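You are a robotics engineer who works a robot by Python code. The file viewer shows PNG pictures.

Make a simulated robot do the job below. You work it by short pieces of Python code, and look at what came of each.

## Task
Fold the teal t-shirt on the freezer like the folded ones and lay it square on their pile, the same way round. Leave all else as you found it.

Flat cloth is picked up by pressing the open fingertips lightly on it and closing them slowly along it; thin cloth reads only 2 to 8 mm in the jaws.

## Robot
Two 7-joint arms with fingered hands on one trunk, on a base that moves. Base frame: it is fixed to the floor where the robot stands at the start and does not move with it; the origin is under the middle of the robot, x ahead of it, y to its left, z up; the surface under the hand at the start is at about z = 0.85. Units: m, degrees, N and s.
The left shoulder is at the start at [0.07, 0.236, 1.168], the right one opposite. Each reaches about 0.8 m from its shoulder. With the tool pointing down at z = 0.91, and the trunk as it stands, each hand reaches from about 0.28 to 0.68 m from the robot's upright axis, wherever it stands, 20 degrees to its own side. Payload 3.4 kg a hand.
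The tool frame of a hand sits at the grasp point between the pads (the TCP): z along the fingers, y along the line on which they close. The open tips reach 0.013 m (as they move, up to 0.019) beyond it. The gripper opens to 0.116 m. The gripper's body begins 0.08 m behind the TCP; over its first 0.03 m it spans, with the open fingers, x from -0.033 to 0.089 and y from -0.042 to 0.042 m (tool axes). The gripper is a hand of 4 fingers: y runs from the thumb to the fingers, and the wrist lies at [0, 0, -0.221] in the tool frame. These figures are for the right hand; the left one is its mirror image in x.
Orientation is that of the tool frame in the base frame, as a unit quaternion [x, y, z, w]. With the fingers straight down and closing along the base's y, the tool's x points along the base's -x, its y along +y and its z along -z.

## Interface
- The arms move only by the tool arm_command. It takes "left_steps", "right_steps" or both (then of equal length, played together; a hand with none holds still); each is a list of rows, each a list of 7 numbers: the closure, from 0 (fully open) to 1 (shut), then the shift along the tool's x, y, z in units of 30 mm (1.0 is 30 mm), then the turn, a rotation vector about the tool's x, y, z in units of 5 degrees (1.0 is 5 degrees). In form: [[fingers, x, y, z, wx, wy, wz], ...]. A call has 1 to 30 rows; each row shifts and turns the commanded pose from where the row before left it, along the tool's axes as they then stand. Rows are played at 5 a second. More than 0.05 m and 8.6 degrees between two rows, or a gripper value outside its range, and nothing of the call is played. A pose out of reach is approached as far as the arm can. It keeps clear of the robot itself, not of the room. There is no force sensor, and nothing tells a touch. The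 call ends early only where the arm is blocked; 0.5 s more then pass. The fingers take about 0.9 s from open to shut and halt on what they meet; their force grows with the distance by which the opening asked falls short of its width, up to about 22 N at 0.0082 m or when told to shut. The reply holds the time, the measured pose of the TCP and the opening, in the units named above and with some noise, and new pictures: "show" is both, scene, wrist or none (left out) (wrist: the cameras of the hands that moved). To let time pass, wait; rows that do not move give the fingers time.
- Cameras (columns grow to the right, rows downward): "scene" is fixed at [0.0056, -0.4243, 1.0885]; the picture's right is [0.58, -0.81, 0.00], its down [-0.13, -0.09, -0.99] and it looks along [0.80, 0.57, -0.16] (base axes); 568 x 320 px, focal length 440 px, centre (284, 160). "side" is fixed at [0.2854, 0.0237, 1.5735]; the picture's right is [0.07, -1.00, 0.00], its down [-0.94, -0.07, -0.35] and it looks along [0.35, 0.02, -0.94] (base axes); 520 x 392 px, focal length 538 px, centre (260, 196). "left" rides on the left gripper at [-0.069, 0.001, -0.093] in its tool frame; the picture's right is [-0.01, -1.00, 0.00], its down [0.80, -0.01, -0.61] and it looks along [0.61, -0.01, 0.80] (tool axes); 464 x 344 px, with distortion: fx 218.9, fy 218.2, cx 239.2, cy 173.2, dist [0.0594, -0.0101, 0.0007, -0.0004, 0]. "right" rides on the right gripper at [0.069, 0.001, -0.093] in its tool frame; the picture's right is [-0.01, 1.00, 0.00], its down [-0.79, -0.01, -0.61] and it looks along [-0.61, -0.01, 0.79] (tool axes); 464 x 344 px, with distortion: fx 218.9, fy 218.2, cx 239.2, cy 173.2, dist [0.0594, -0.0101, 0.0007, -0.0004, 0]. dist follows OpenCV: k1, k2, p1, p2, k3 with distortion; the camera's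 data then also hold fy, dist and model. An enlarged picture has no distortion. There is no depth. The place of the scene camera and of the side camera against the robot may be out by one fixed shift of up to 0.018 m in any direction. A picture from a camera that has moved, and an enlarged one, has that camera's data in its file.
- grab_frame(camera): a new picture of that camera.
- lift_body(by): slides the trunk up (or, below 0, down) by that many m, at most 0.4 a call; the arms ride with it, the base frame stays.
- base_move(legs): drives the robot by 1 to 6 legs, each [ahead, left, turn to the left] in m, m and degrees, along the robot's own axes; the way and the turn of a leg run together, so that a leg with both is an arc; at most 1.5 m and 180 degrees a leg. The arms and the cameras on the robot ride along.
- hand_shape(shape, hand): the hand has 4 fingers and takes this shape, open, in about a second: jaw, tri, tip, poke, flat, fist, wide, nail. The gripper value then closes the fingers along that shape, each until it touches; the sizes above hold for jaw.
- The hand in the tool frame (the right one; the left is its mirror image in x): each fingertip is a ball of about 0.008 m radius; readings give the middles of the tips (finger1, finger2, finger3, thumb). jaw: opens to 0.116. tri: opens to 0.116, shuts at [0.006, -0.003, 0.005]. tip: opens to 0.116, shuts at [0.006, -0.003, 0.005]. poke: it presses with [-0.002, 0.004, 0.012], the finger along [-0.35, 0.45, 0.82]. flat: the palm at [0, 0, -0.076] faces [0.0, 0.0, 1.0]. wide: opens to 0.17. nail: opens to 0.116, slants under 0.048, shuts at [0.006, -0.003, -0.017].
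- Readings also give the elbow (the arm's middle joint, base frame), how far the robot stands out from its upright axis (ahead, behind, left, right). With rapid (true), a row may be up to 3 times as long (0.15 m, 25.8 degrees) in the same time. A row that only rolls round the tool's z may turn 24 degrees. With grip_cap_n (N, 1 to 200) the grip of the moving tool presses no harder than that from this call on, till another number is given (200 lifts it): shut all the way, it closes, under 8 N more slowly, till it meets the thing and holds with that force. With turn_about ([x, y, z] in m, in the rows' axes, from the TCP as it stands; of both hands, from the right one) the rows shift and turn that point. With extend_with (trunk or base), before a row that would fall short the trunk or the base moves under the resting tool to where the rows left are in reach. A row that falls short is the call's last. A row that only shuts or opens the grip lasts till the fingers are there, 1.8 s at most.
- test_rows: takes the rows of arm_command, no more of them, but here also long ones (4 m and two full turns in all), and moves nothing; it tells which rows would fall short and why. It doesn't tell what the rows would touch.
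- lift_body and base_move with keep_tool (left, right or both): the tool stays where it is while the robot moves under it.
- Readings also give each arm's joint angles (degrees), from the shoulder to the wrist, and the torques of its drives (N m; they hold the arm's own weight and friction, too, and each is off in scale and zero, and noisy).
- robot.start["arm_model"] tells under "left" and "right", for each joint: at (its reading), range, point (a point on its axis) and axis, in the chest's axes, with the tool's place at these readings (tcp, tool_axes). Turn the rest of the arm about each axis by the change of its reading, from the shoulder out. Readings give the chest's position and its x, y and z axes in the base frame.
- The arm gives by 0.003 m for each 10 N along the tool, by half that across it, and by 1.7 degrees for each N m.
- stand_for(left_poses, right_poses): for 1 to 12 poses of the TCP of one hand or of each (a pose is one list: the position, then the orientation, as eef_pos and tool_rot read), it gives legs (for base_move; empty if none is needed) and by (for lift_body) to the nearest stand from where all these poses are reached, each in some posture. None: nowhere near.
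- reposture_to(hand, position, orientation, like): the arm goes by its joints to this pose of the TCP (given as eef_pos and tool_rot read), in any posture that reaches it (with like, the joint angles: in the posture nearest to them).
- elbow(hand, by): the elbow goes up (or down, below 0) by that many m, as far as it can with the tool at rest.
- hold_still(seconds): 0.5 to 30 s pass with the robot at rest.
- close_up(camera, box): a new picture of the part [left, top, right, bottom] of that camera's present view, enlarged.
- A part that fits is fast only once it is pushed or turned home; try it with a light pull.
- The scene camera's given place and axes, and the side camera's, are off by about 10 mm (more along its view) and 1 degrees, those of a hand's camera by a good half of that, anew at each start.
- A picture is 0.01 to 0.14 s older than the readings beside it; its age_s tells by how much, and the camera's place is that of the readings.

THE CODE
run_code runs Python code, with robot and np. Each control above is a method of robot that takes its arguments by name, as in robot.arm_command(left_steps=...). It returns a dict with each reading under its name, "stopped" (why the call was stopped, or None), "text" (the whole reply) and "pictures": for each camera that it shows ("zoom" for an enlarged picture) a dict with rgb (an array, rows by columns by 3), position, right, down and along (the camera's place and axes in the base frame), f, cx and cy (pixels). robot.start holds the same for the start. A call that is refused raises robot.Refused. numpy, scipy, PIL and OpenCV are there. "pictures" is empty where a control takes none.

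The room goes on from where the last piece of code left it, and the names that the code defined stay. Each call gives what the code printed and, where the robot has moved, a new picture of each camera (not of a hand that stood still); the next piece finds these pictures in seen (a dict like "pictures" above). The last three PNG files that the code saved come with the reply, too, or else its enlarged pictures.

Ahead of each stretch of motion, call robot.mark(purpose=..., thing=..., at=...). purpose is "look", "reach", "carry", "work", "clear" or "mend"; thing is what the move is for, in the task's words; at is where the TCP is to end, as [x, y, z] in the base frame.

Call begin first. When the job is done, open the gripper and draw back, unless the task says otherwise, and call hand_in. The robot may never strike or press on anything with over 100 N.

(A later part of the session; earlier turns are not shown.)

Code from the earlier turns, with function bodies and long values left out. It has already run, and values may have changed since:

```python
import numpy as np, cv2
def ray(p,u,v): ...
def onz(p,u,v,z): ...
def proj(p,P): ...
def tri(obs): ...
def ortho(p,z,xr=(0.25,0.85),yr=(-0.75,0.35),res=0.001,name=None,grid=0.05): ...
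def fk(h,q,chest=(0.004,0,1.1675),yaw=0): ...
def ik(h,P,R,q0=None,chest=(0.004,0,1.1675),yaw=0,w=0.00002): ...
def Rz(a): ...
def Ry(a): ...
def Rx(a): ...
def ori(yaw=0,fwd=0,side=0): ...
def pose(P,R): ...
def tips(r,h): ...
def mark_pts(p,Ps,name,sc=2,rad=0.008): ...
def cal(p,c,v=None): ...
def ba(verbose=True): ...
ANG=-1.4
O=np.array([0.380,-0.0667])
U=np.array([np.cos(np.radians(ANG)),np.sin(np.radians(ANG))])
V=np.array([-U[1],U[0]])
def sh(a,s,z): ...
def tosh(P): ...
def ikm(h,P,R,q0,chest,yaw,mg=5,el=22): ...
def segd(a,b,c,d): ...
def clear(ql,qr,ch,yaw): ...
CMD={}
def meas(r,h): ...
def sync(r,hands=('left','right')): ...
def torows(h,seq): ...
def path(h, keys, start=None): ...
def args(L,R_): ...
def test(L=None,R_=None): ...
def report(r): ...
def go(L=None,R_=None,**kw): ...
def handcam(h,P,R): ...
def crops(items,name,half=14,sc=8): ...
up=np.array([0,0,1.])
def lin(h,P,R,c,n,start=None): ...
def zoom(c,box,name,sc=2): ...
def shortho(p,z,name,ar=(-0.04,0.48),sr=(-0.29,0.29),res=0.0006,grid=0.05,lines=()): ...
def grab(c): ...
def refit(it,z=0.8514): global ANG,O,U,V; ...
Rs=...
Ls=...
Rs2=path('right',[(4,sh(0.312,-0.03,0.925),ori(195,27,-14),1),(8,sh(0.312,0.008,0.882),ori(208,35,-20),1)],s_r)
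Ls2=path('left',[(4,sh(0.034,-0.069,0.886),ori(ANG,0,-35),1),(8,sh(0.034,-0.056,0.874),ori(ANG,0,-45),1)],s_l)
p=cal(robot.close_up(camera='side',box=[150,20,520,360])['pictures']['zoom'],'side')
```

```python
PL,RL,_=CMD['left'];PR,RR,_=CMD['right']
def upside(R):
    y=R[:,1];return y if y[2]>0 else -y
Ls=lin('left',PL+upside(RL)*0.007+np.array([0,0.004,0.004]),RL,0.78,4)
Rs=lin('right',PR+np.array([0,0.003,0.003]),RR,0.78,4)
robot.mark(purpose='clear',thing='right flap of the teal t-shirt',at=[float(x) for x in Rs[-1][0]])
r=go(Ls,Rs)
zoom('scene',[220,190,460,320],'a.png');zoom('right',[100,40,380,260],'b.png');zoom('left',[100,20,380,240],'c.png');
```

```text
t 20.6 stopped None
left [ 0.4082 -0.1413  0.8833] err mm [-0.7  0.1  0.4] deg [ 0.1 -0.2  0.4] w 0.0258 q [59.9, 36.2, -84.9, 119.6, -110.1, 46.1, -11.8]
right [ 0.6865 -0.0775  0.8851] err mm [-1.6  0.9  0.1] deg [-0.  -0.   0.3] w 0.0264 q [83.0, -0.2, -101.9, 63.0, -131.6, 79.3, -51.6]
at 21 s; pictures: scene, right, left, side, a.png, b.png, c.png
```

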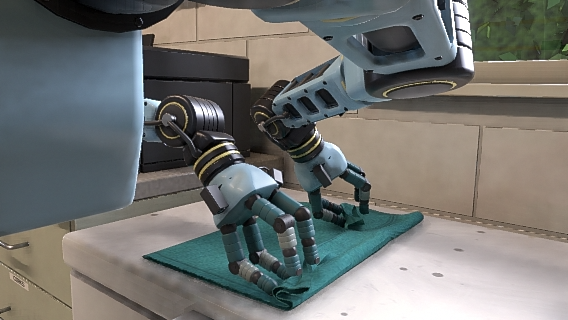

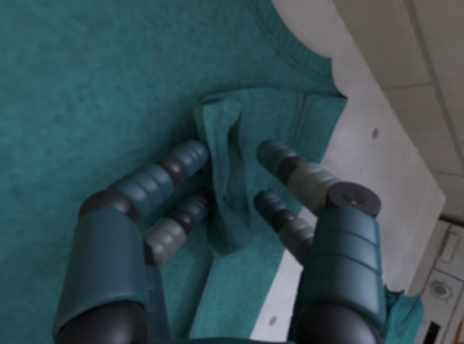

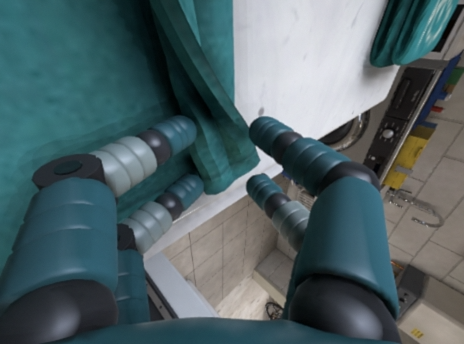

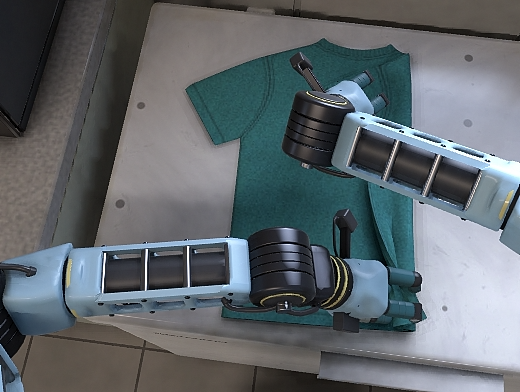

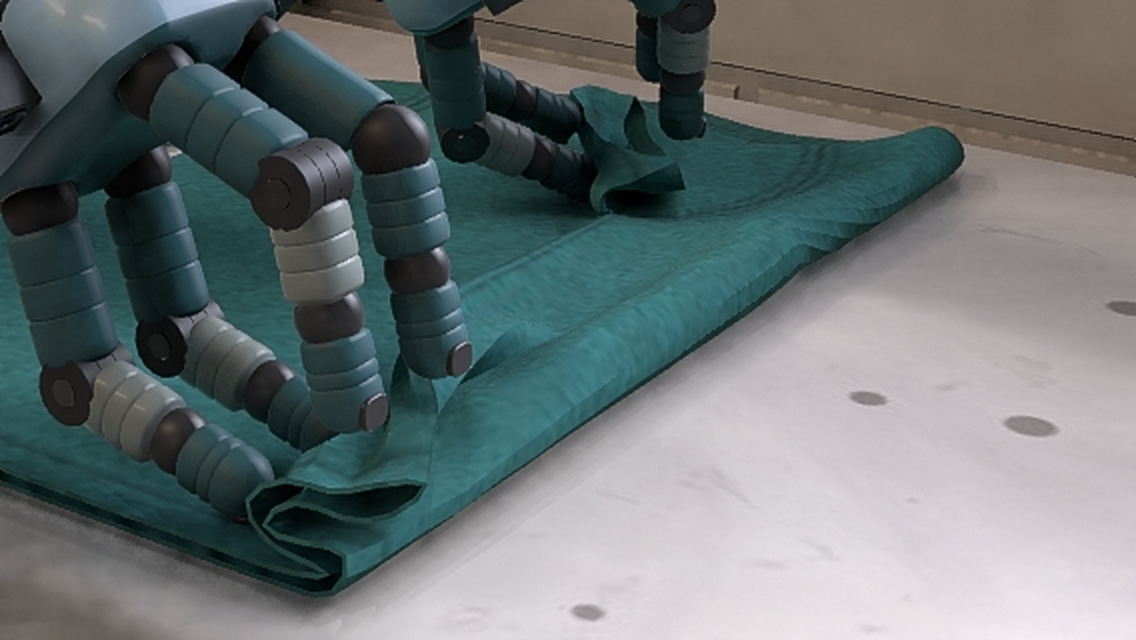

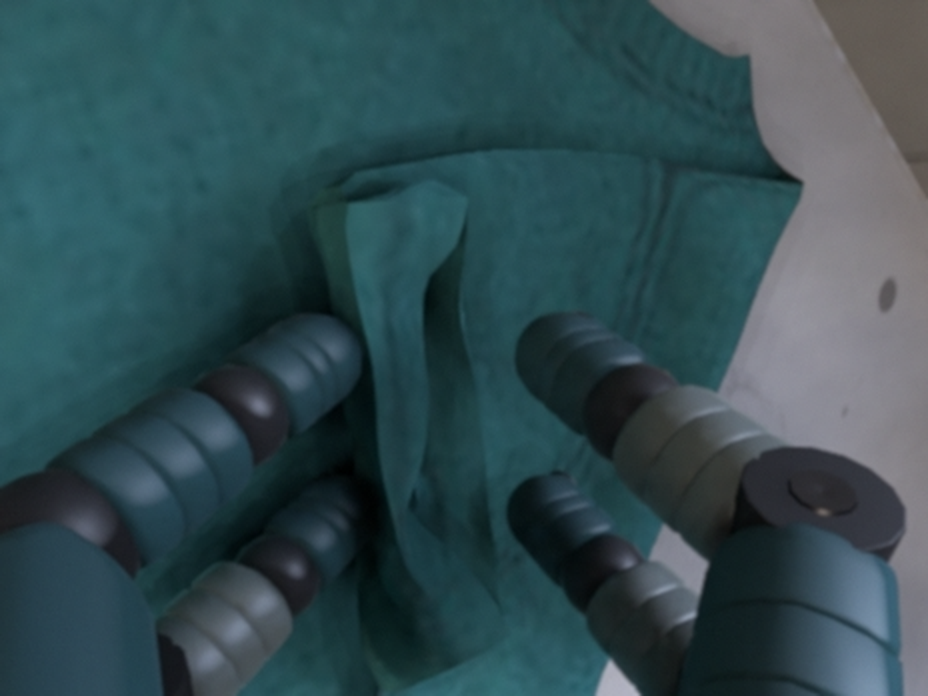

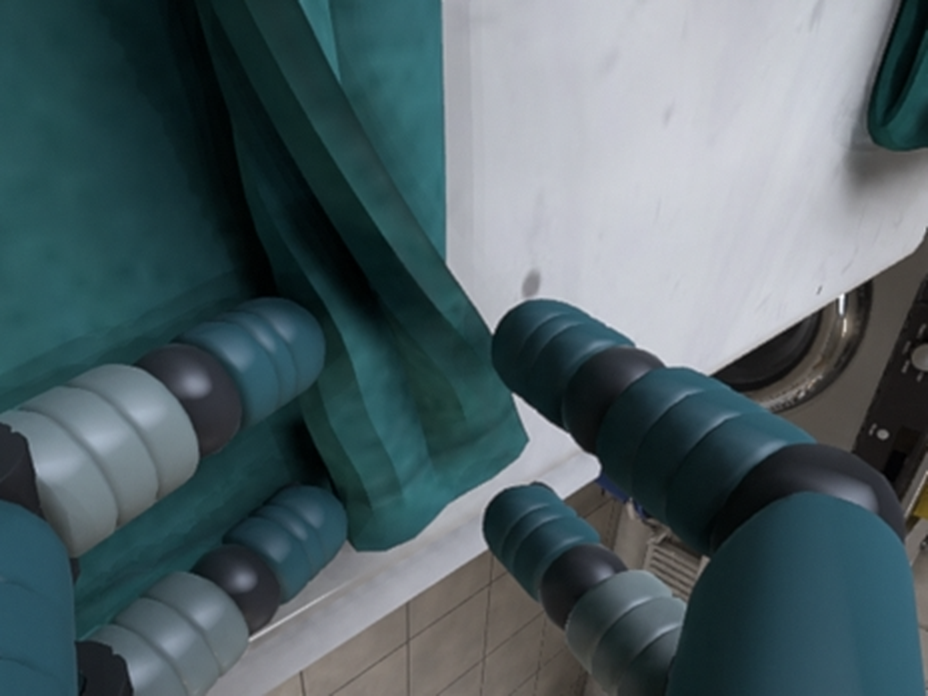

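```python
PL,RL,_=CMD['left'];PR,RR,_=CMD['right']
Ls=path('left',[(4,PL+np.array([0,0.035,0.0]),ori(ANG,0,-35),0.78),(8,PL+np.array([0.0,0.085,0.02]),ori(ANG,0,-22),0.75)])
Rs=path('right',[(4,PR+np.array([-0.012,0.03,-0.002]),ori(205,35,-10),0.78),(8,PR+np.array([-0.035,0.06,0.012]),ori(200,35,0),0.75)])
t=robot.test_rows(**args(Ls,Rs))['text'];print(t)
if 'every row' in t:
    r=go(Ls,Rs)
    zoom('scene',[220,190,460,320],'a.png');zoom('right',[100,40,380,260],'b.png');zoom('left',[180,20,460,240],'c.png');
```

```text
every row is in reach
left fingertips at the last pose, as now bent (base frame): [[0.428, -0.038, 0.892], [0.39, -0.038, 0.892], [0.389, -0.077, 0.906], [0.427, -0.077, 0.907]]
right fingertips at the last pose, as now bent (base frame): [[0.675, -0.031, 0.908], [0.646, -0.044, 0.887], [0.633, -0.005, 0.88], [0.662, 0.008, 0.899]]
t 23.0 stopped None
left [ 0.4077 -0.0561  0.9033] err mm [-1.2  0.3  0.4] deg [-0.1 -0.1  0.3] w 0.0287 q [72.1, 39.6, -84.3, 125.7, -103.0, 71.2, -5.9]
right [ 0.651  -0.0184  0.8982] err mm [-2.1 -0.   1.2] deg [-0.1 -0.  -0.1] w 0.0287 q [80.6, 5.2, -94.0, 76.4, -132.7, 74.1, -30.9]
at 23 s; pictures: scene, right, left, side, a.png, b.png, c.png
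```

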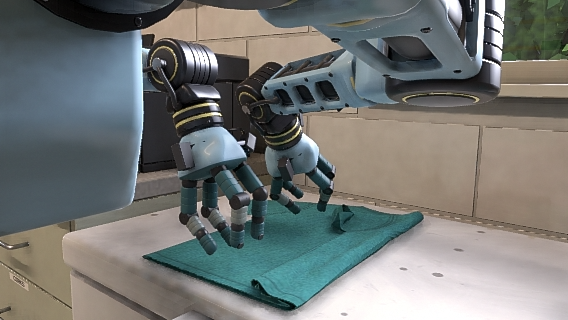

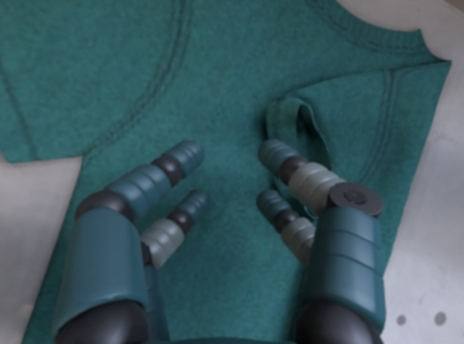

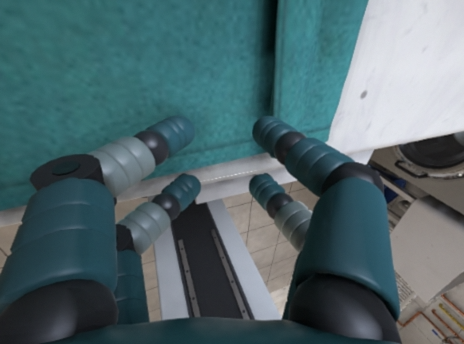

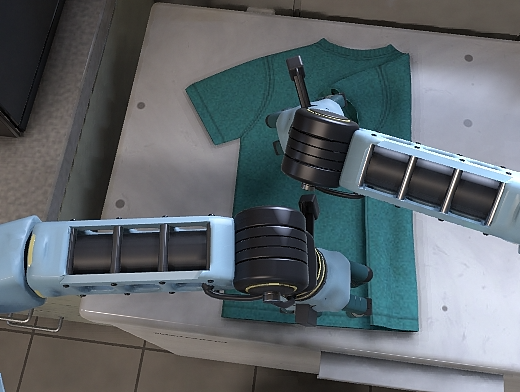

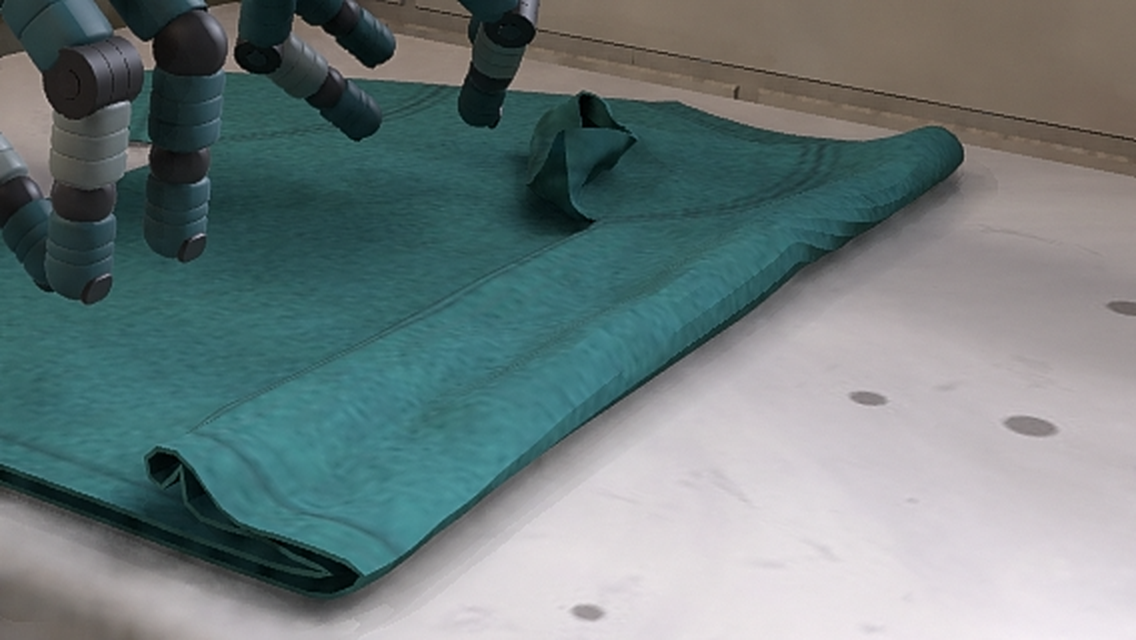

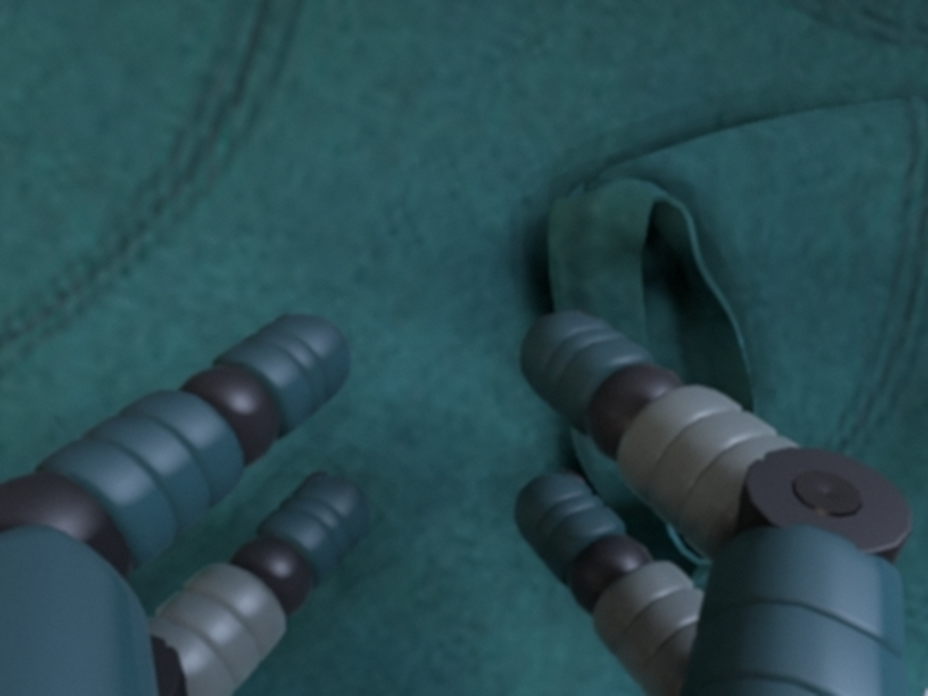

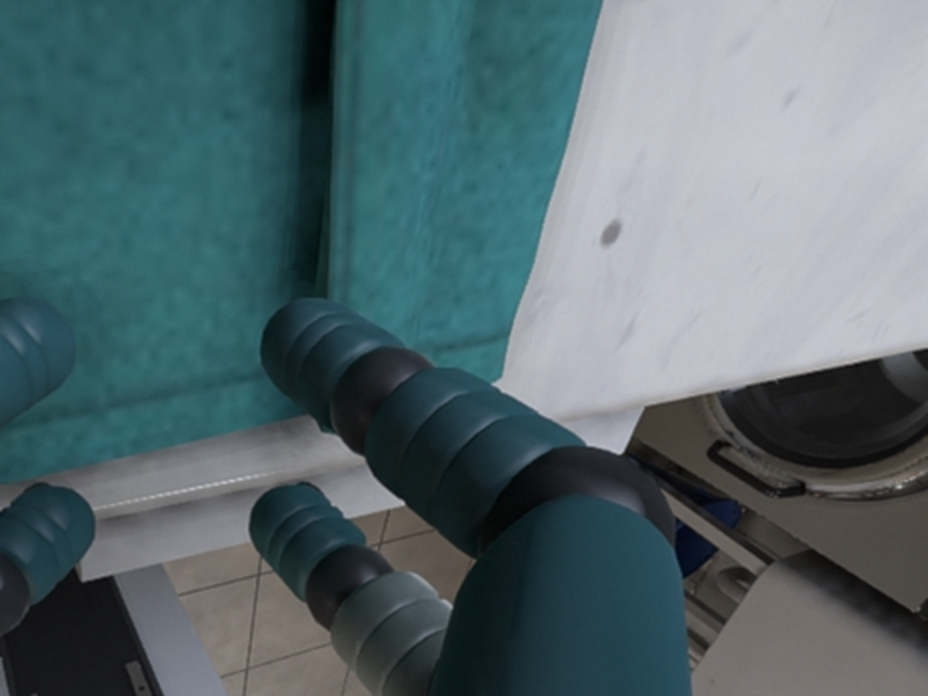

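```python
zs=cal(zoom('scene',[305,190,395,241],'a.png'),'scene')
p=grab('right');shortho(p,0.865,'b.png',lines=(-0.09,0.09),sr=(-0.15,0.15),ar=(0.2,0.48),res=0.0003,grid=0.02)
zd=cal(zoom('side',[300,60,400,135],'c.png'),'side')
print(tips(r,'right').round(3),[tosh(x).round(3) for x in tips(r,'right')])
```

```text
[[ 0.674 -0.033  0.909]
 [ 0.646 -0.047  0.889]
 [ 0.632 -0.003  0.879]
 [ 0.662  0.009  0.899]] [array([0.297, 0.056]), array([0.269, 0.042]), array([0.255, 0.085]), array([0.284, 0.098])]
at 23 s; pictures: a.png, b.png, c.png
```

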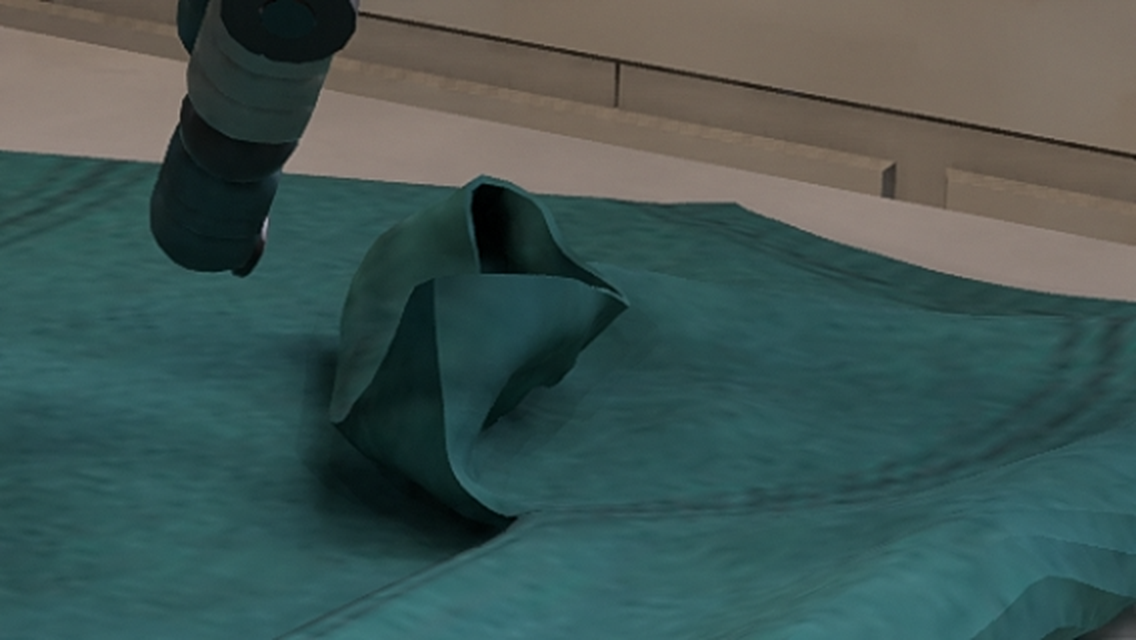

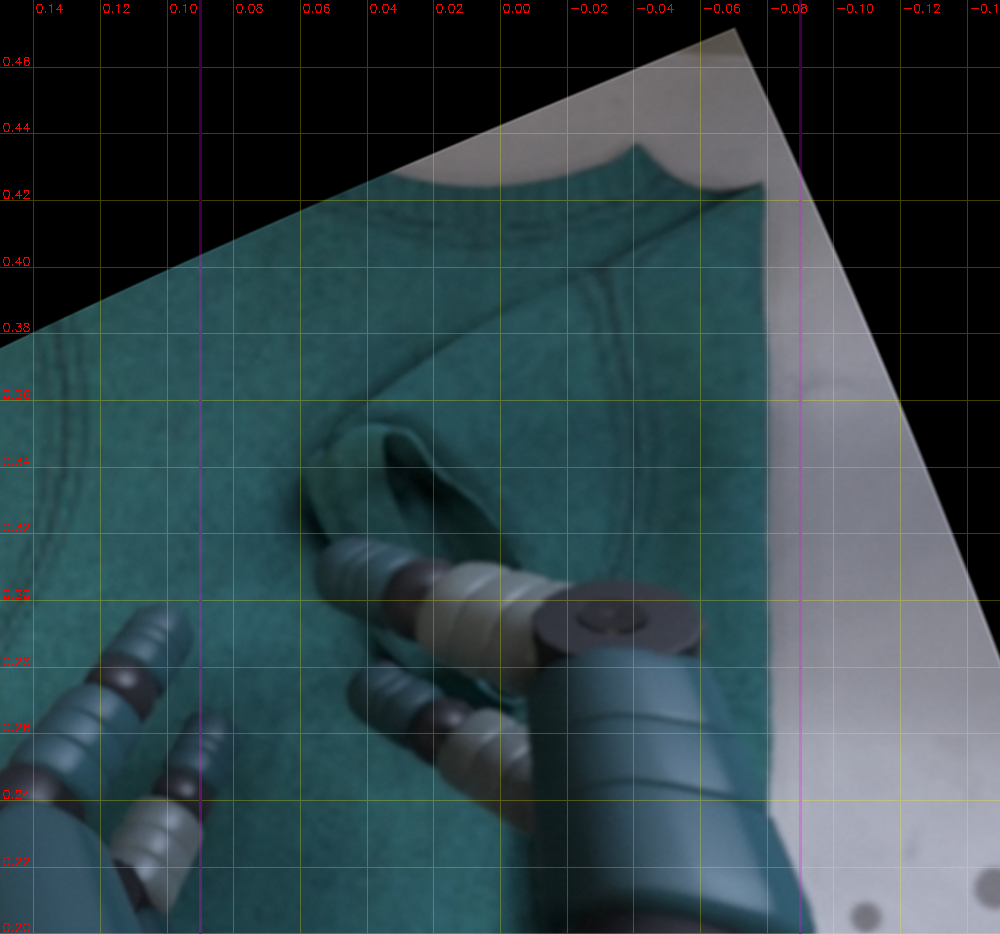

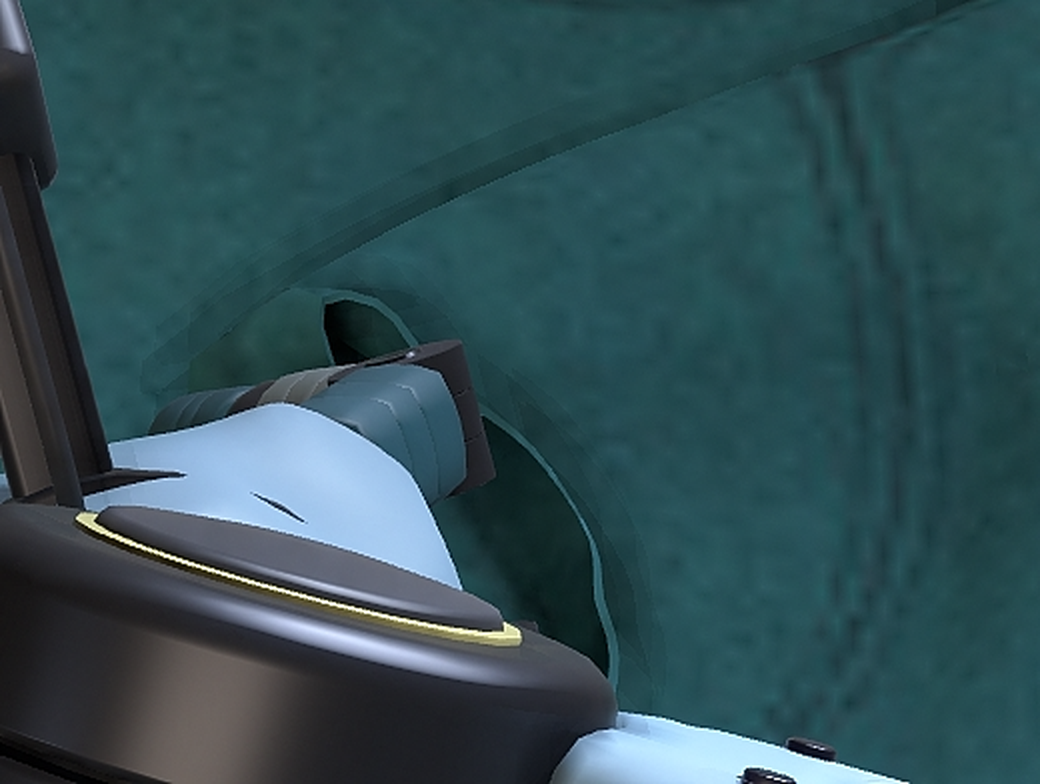

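```python
for a,b in [((483,178),(340,293)),((627,303),(597,570)),((515,518),(640,800))]:
    X,e=tri([(zs,a[0]/2,a[1]/2),(zd,b[0]/2,b[1]/2)]);print(X.round(4),tosh(X).round(3),np.round(e,4))
print(tosh(onz(zs,515/2,518/2,0.857)),tosh(onz(zs,335/2,425/2,0.862)))
Rb=ori(208,12,0)
Rs=path('right',[(3,sh(0.295,0.03,0.918),ori(203,27,0),0.9),(6,sh(0.33,-0.03,0.91),ori(208,14,0),0.93),(8,sh(0.335,-0.038,0.883),Rb,0.93),(11,sh(0.31,0.012,0.881),Rb,0.93),(15,sh(0.278,0.068,0.879),Rb,0.93),(17,sh(0.262,0.08,0.90),ori(205,14,0),0.93)])
test(None,Rs)
```

```text
[ 0.7171 -0.0519  0.8799] [0.34  0.038] [0.0012 0.0012]
[ 0.679  -0.0913  0.876 ] [ 0.303 -0.002] [0.0011 0.0011]
[ 0.6495 -0.0962  0.8564] [ 0.274 -0.007] [0.0045 0.0045]
[ 0.26467071 -0.00752304] [0.27075639 0.02309075]
right_steps 17 max step 27.9 mm 4.6 deg
every row is in reach
right fingertips at the last pose, as now bent (base frame): [[0.665, -0.02, 0.902], [0.632, -0.037, 0.894], [0.613, 0.005, 0.889], [0.645, 0.02, 0.897]]
at 23 s; pictures: scene, side
```

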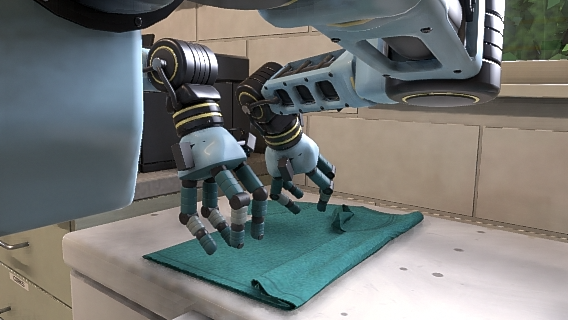

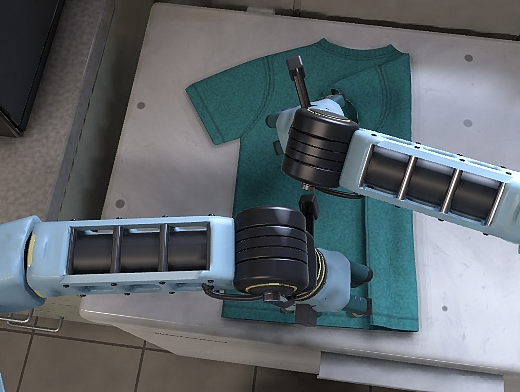

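```python
Rb=ori(208,10,0)
Rs=path('right',[(3,sh(0.295,0.03,0.918),ori(203,25,0),0.9),(6,sh(0.33,-0.03,0.91),ori(208,13,0),0.93),(8,sh(0.335,-0.038,0.884),Rb,0.93),(11,sh(0.31,0.012,0.8825),Rb,0.93),(15,sh(0.278,0.068,0.882),Rb,0.93),(17,sh(0.255,0.085,0.90),ori(203,10,0),0.9)])
Ls=path('left',[(8,np.array([0.44,0.10,0.93]),ori(10,0,-8),0.7),(17,np.array([0.53,0.21,0.94]),ori(25,0,0),0.7)])
t=robot.test_rows(**args(Ls,Rs))['text'];print(t)
if 'every row' in t:
    robot.mark(purpose='work',thing='brush the right cuff of the teal t-shirt flat',at=[float(x) for x in Rs[-1][0]])
    r=go(Ls,Rs)
    zoom('scene',[220,190,460,320],'a.png')
    p=cal(robot.close_up(camera='side',box=[150,20,520,360])['pictures']['zoom'],'side');shortho(p,0.854,'b.png',lines=(-0.09,0.09),sr=(-0.2,0.28));
```

```text
every row is in reach
left fingertips at the last pose, as now bent (base frame): [[0.537, 0.239, 0.937], [0.502, 0.224, 0.937], [0.521, 0.183, 0.936], [0.556, 0.198, 0.936]]
right fingertips at the last pose, as now bent (base frame): [[0.658, -0.016, 0.9], [0.624, -0.032, 0.894], [0.606, 0.011, 0.891], [0.639, 0.025, 0.897]]
t 27.0 stopped None
left [0.5278 0.2115 0.9382] err mm [-2.2  1.5 -1.8] deg [-0.1 -0.1  0.3] w 0.0338 q [81.2, 61.3, -80.5, 105.6, -93.8, 92.6, -20.8]
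right [ 0.6311 -0.0042  0.9016] err mm [-1.4 -0.8  1.6] deg [-0.4 -0.3  0. ] w 0.0105 q [82.5, -6.1, -87.1, 50.4, -107.0, 82.5, -55.9]
at 27 s; pictures: scene, right, left, side, a.png, b.png
```

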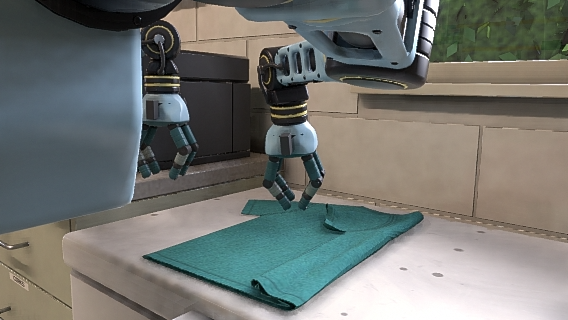

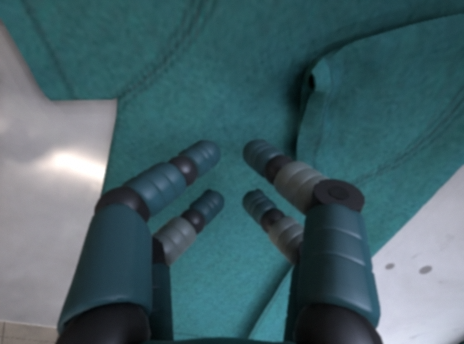

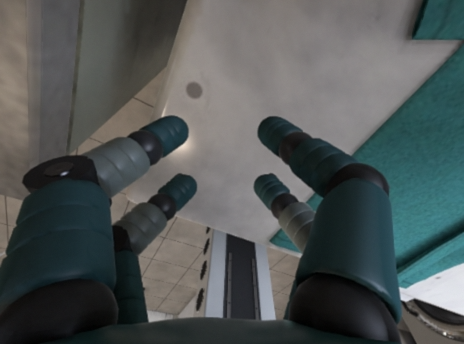

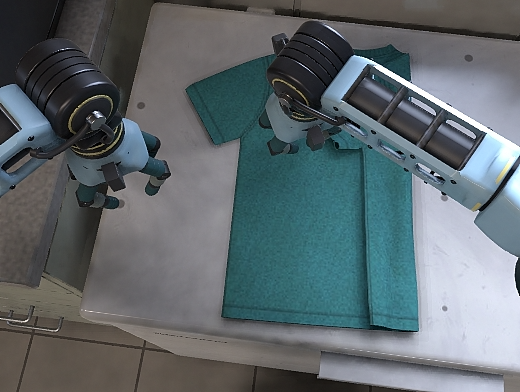

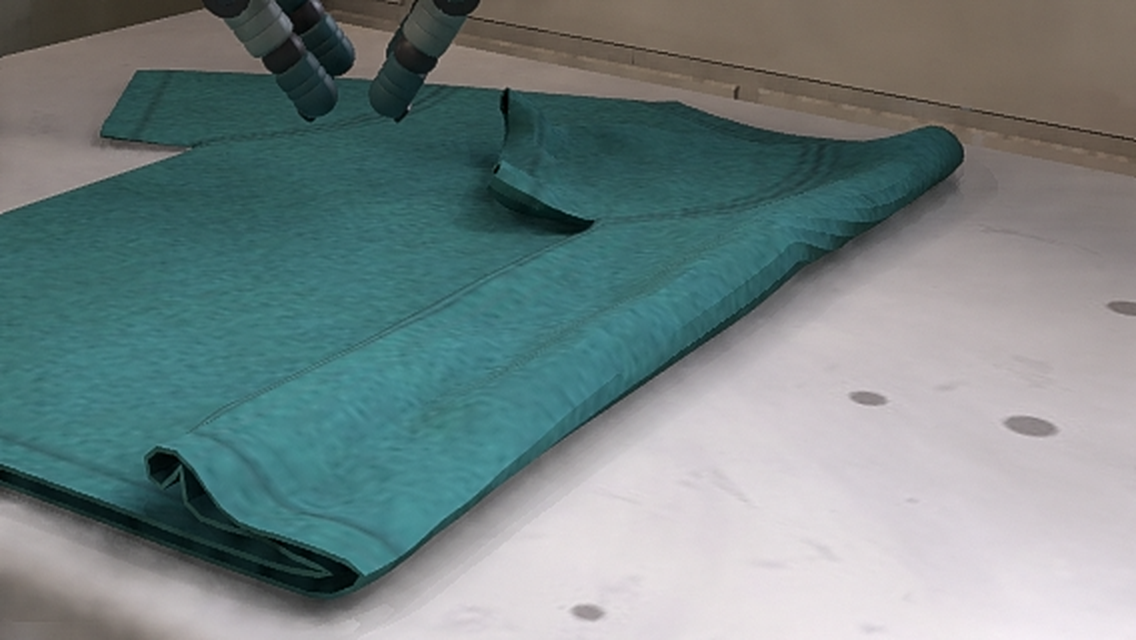

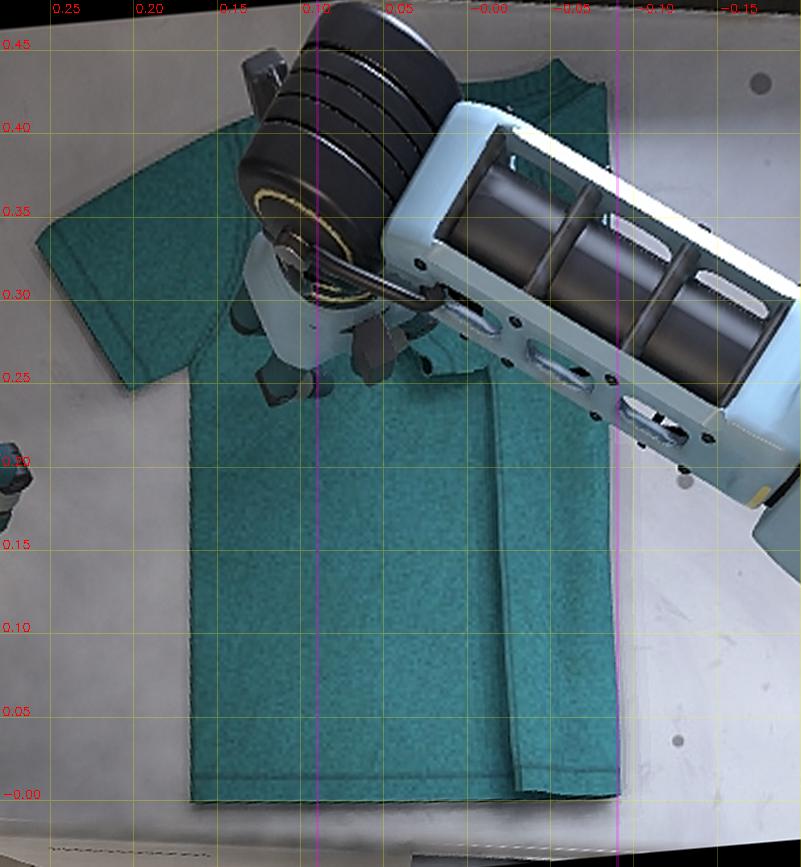

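```python
nL=np.array([0.54,-0.842]);ML=np.array([0.296,0.2345]);gL=ML+nL*0.0175
PgL=sh(gL[0],gL[1],0.8625);RgL=ori(32.7+ANG)
PgR=sh(0.031,0.166-0.018,0.8625);RgR=ori(180+ANG)
cg=0.685
Ls=path('left',[(8,PgL+up*0.045+np.array([-0.02,0.01,0]),RgL,cg),(12,PgL+up*0.008,RgL,cg),(14,PgL,RgL,cg)])
Rs=path('right',[(4,np.array([0.54,0.01,0.925]),ori(194,5),0.8),(9,PgR+up*0.035,RgR,cg),(12,PgR+up*0.008,RgR,cg),(14,PgR,RgR,cg)])
t=robot.test_rows(**args(Ls,Rs))['text'];print(t)
if 'every row' in t:
    robot.mark(purpose='reach',thing='left sleeve and hem corner of the teal t-shirt',at=[float(x) for x in PgL])
    r=go(Ls,Rs)
    zoom('right',[100,40,380,260],'b.png');zoom('left',[100,40,380,260],'c.png')
    p=cal(robot.close_up(camera='side',box=[150,20,520,360])['pictures']['zoom'],'side');shortho(p,0.854,'a.png',lines=(-0.09,0.09),sr=(-0.2,0.28));
```

```text
every row is in reach
left fingertips at the last pose, as now bent (base frame): [[0.688, 0.163, 0.859], [0.655, 0.143, 0.859], [0.682, 0.1, 0.859], [0.714, 0.12, 0.859]]
right fingertips at the last pose, as now bent (base frame): [[0.427, 0.049, 0.857], [0.389, 0.05, 0.857], [0.389, 0.078, 0.857], [0.426, 0.077, 0.857]]
t 30.1 stopped None
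left [0.6846 0.1307 0.8657] err mm [-0.8  0.2  3.2] deg [-0.2 -0.2  0.4] w 0.0353 q [79.1, 18.3, -83.4, 43.2, -99.3, 84.2, -33.3]
right [0.4077 0.0631 0.8656] err mm [-2.  -0.5  3.1] deg [-0.2 -0.1  0.1] w 0.0352 q [73.2, -6.2, -89.8, 86.1, -107.0, 91.1, 3.0]
at 30 s; pictures: scene, right, left, side, b.png, c.png, a.png
```

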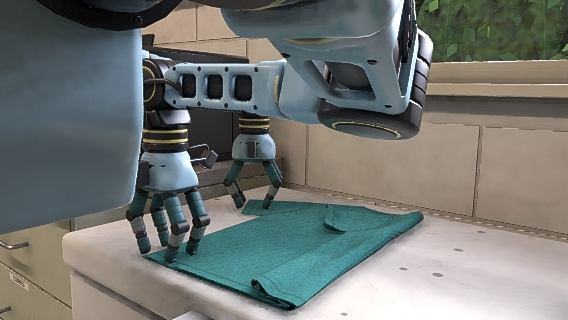

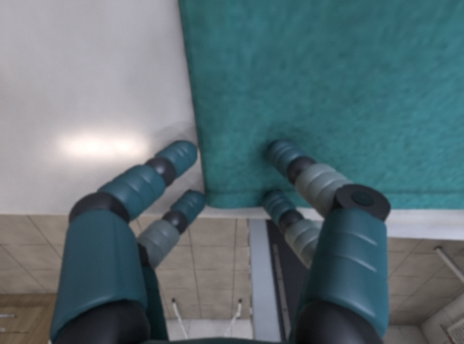

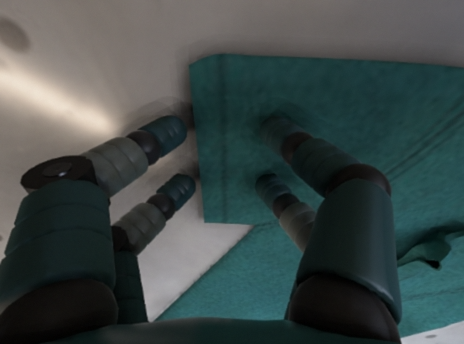

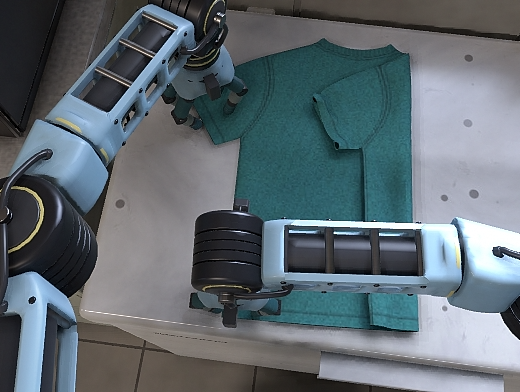

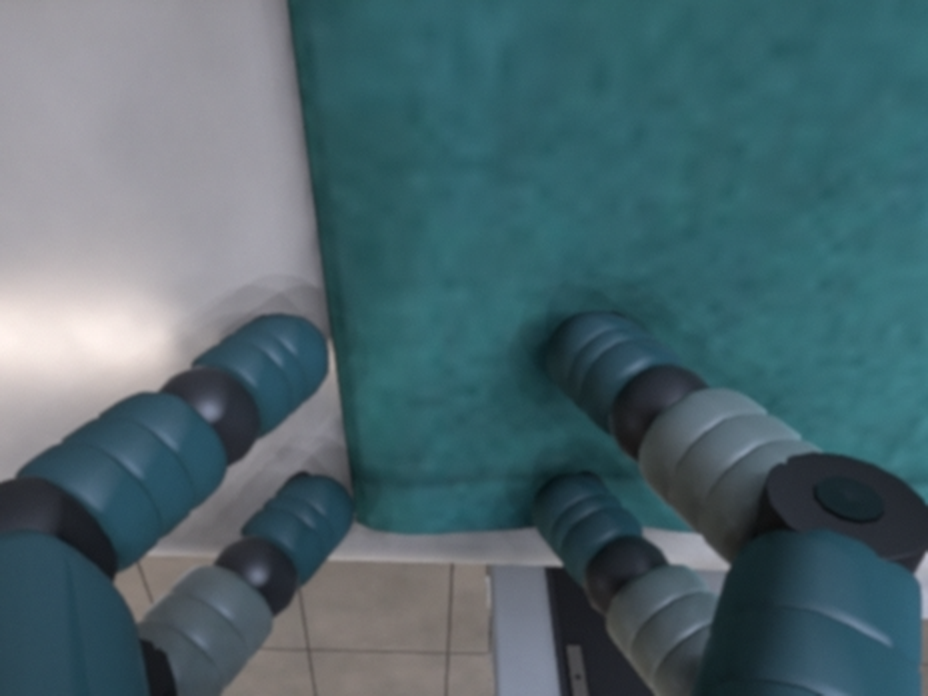

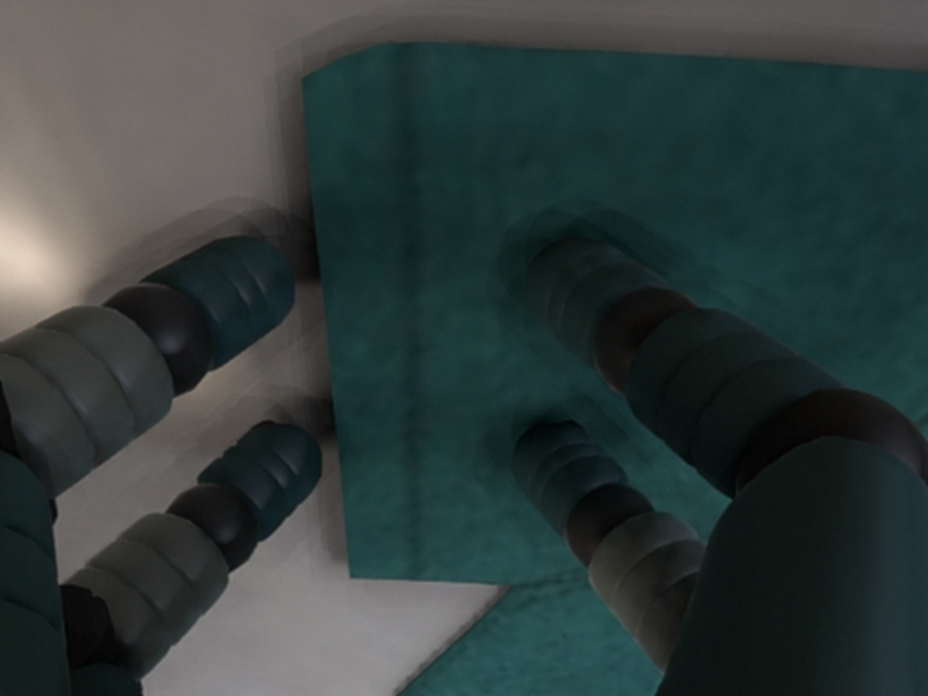

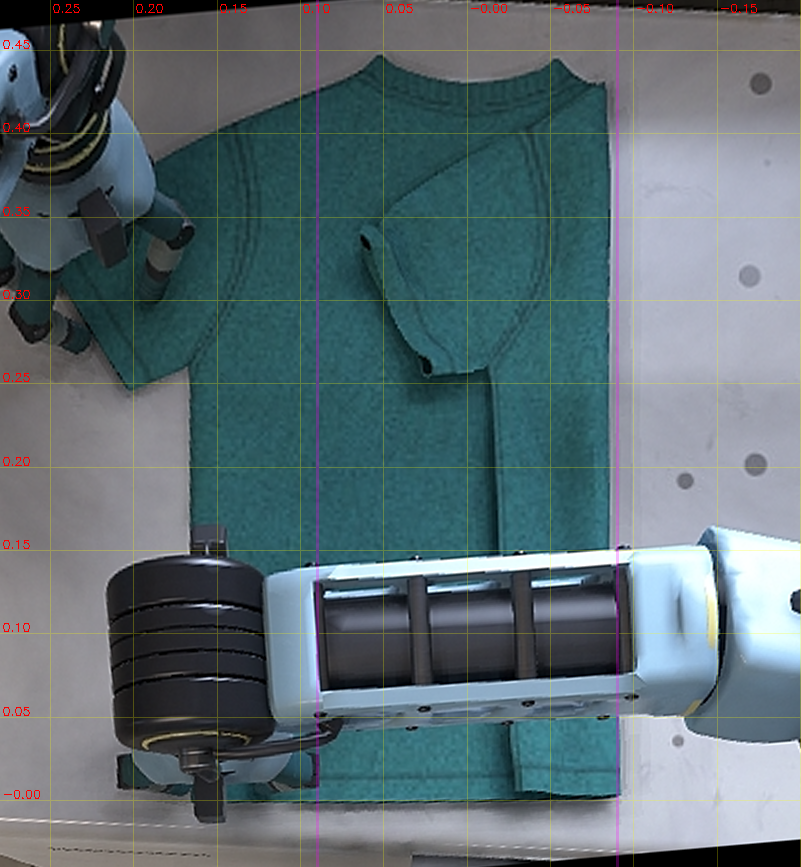

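```python
g2=gL+nL*0.016
PcL=sh(g2[0],g2[1],0.8625);PcR=sh(0.031,0.148-0.016,0.8627)
Rs=lin('right',PcR,RgR,0.96,7)+[(PcR,RgR,1.0)]*2
Ls=lin('left',PcL,RgL,0.96,7)+[(PcL,RgL,1.0)]*2
robot.mark(purpose='work',thing='pinch the left cuff and hem corner of the teal t-shirt',at=[float(x) for x in PcL])
r=go(Ls,Rs)
zoom('right',[100,40,380,260],'b.png');zoom('left',[100,40,380,260],'c.png')
p=cal(robot.close_up(camera='side',box=[150,20,520,360])['pictures']['zoom'],'side');shortho(p,0.854,'a.png',lines=(-0.09,0.09),sr=(-0.2,0.28));
```

```text
t 32.4 stopped None
left [0.694  0.1186 0.8638] err mm [0.2 1.8 1.3] deg [-0.2 -0.2  0.3] w 0.0141 q [79.6, 12.9, -83.5, 35.5, -99.3, 83.8, -35.6]
right [0.4076 0.047  0.8637] err mm [-1.8 -0.6  1. ] deg [-0.  -0.1  0.2] w 0.0135 q [73.1, -2.6, -89.9, 90.4, -107.1, 91.0, 3.8]
at 32 s; pictures: scene, right, left, side, b.png, c.png, a.png
```

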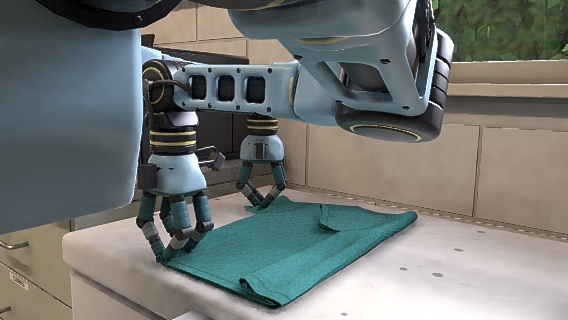

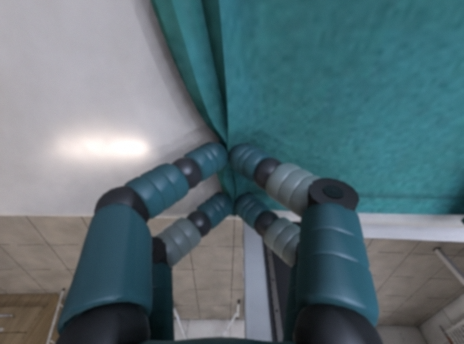

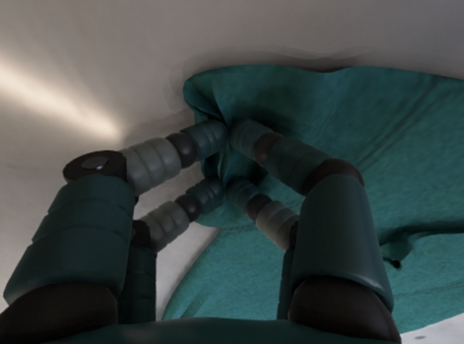

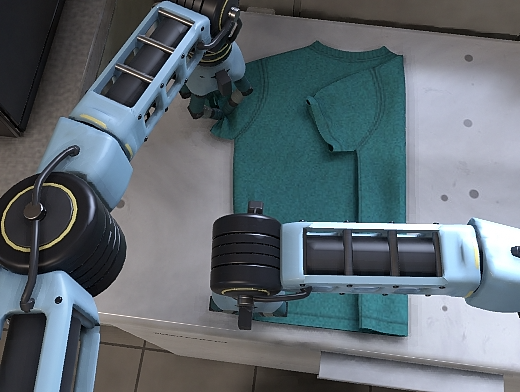

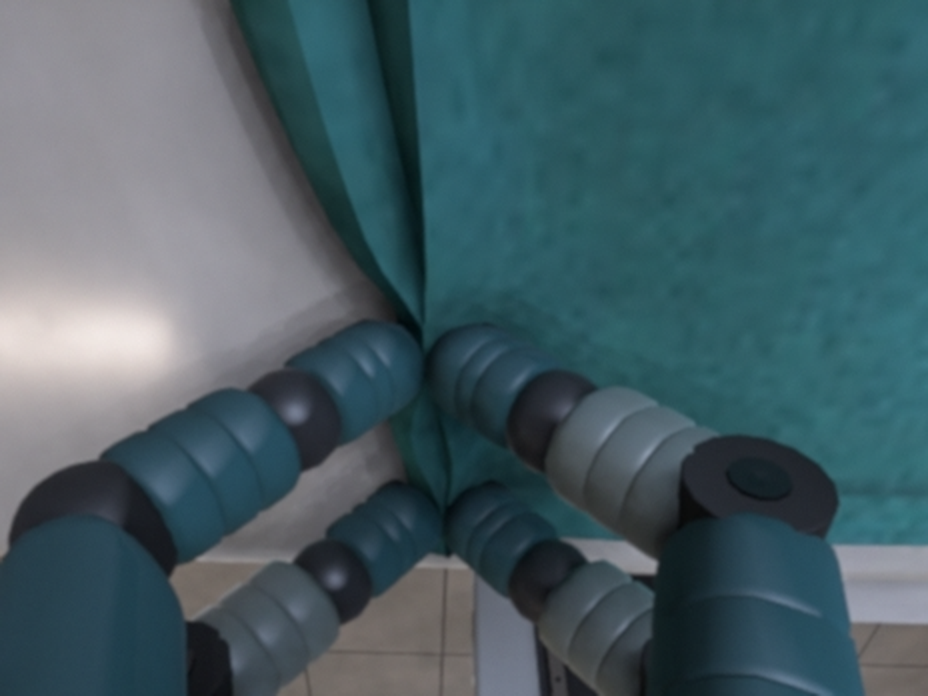

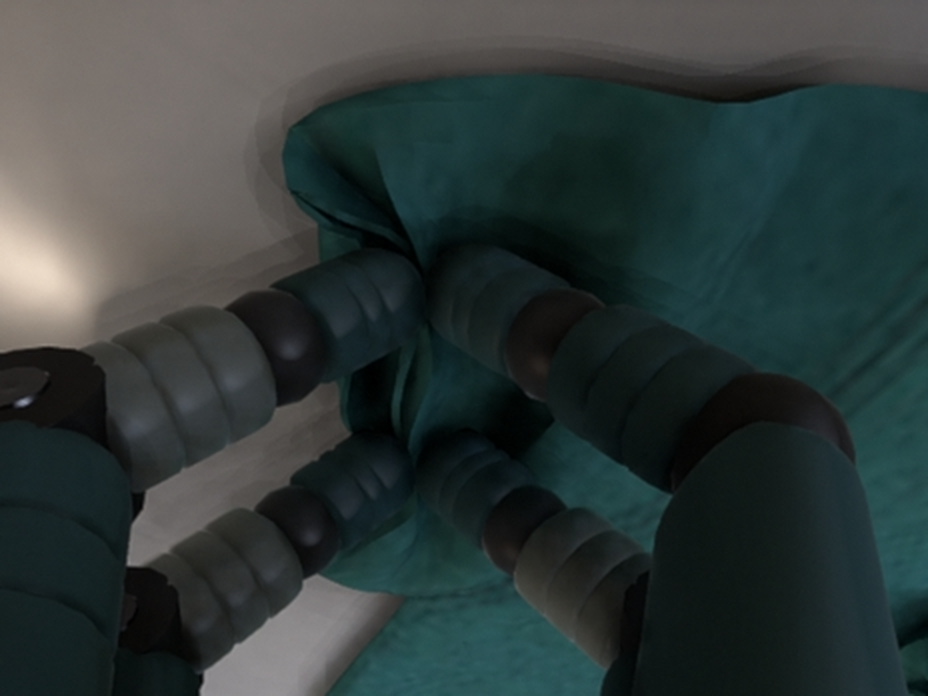

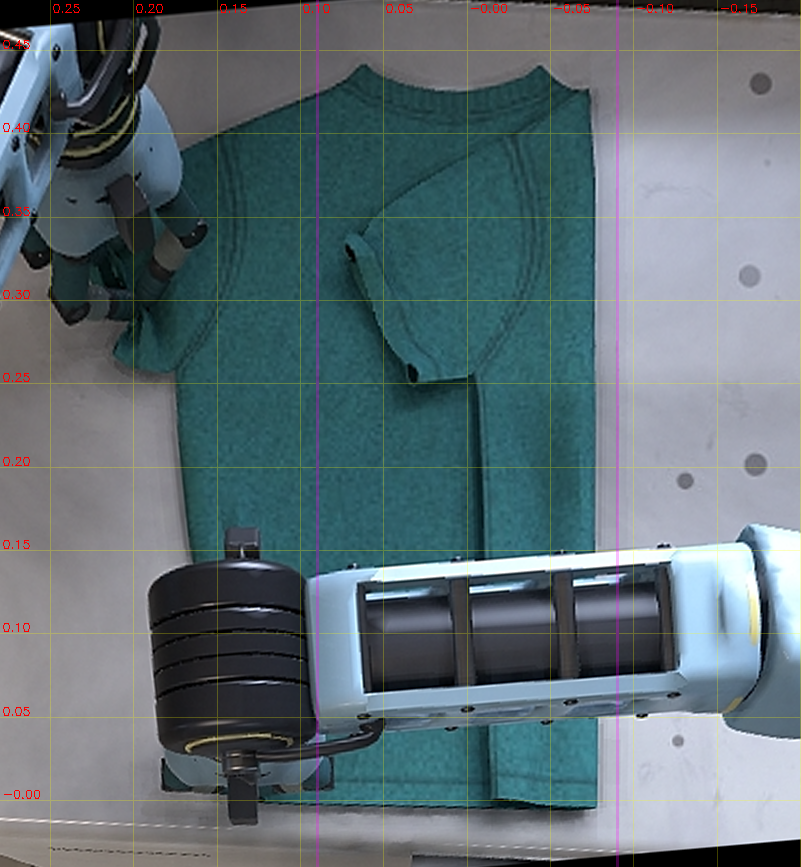

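```python
def setframe(da,ds,dang):
    global O,U,V,ANG
    O=O+da*U+ds*V;ANG+=dang;th=np.radians(ANG);U=np.array([np.cos(th),np.sin(th)]);V=np.array([-U[1],U[0]])
setframe(-0.005,0.014,-0.57)
for h in('left','right'):print(h,tosh(CMD[h][0]))
Ls=path('left',[(3,sh(0.316,0.18,0.896),ori(26,3,2),1),(6,sh(0.314,0.142,0.93),ori(13,10,5),1),(9,sh(0.312,0.09,0.948),ori(-1.5,17,8),1)])
Rs=path('right',[(3,sh(0.035,0.113,0.877),ori(180+ANG,0,6),1),(6,sh(0.035,0.102,0.888),ori(180+ANG,0,14),1),(9,sh(0.035,0.086,0.894),ori(180+ANG,0,22),1)])
Ls2=path('left',[(4,sh(0.312,0.035,0.93),ori(-17,27,13),1),(8,sh(0.312,-0.002,0.888),ori(-30,35,17),1)],Ls[-1])
Rs2=path('right',[(4,sh(0.035,0.067,0.887),ori(180+ANG,0,35),1),(8,sh(0.035,0.052,0.875),ori(180+ANG,0,45),1)],Rs[-1])
t=robot.test_rows(**args(Ls+Ls2,Rs+Rs2))['text'];print(t)
if 'every row' in t:
    robot.mark(purpose='work',thing='fold the left side of the teal t-shirt in',at=[float(x) for x in Ls2[-1][0]])
    r=go(Ls,Rs)
    zoom('scene',[140,150,440,320],'a.png');zoom('right',[100,40,380,260],'b.png');zoom('left',[100,40,380,260],'c.png');
```

```text
left [0.31716124 0.19545786]
right [0.03482433 0.1183523 ]
every row is in reach
left fingertips at the last pose, as now bent (base frame): [[0.698, -0.087, 0.898], [0.673, -0.061, 0.886], [0.667, -0.073, 0.877], [0.693, -0.098, 0.889]]
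right fingertips at the last pose, as now bent (base frame): [[0.425, -0.023, 0.869], [0.387, -0.023, 0.868], [0.387, -0.012, 0.879], [0.424, -0.011, 0.88]]
t 34.9 stopped None
left [0.6865 0.0114 0.9502] err mm [ 0.8 -0.2  2.2] deg [-0.2 -0.1  0.1] w 0.014 q [88.9, 11.8, -89.5, 63.1, -109.4, 85.0, -40.6]
right [0.4061 0.0128 0.8939] err mm [-2.6 -2.5 -0.1] deg [-0.4  0.1  0.1] w 0.012 q [66.6, 20.7, -81.7, 113.7, -110.3, 76.6, 1.5]
at 35 s; pictures: scene, right, left, side, a.png, b.png, c.png
```

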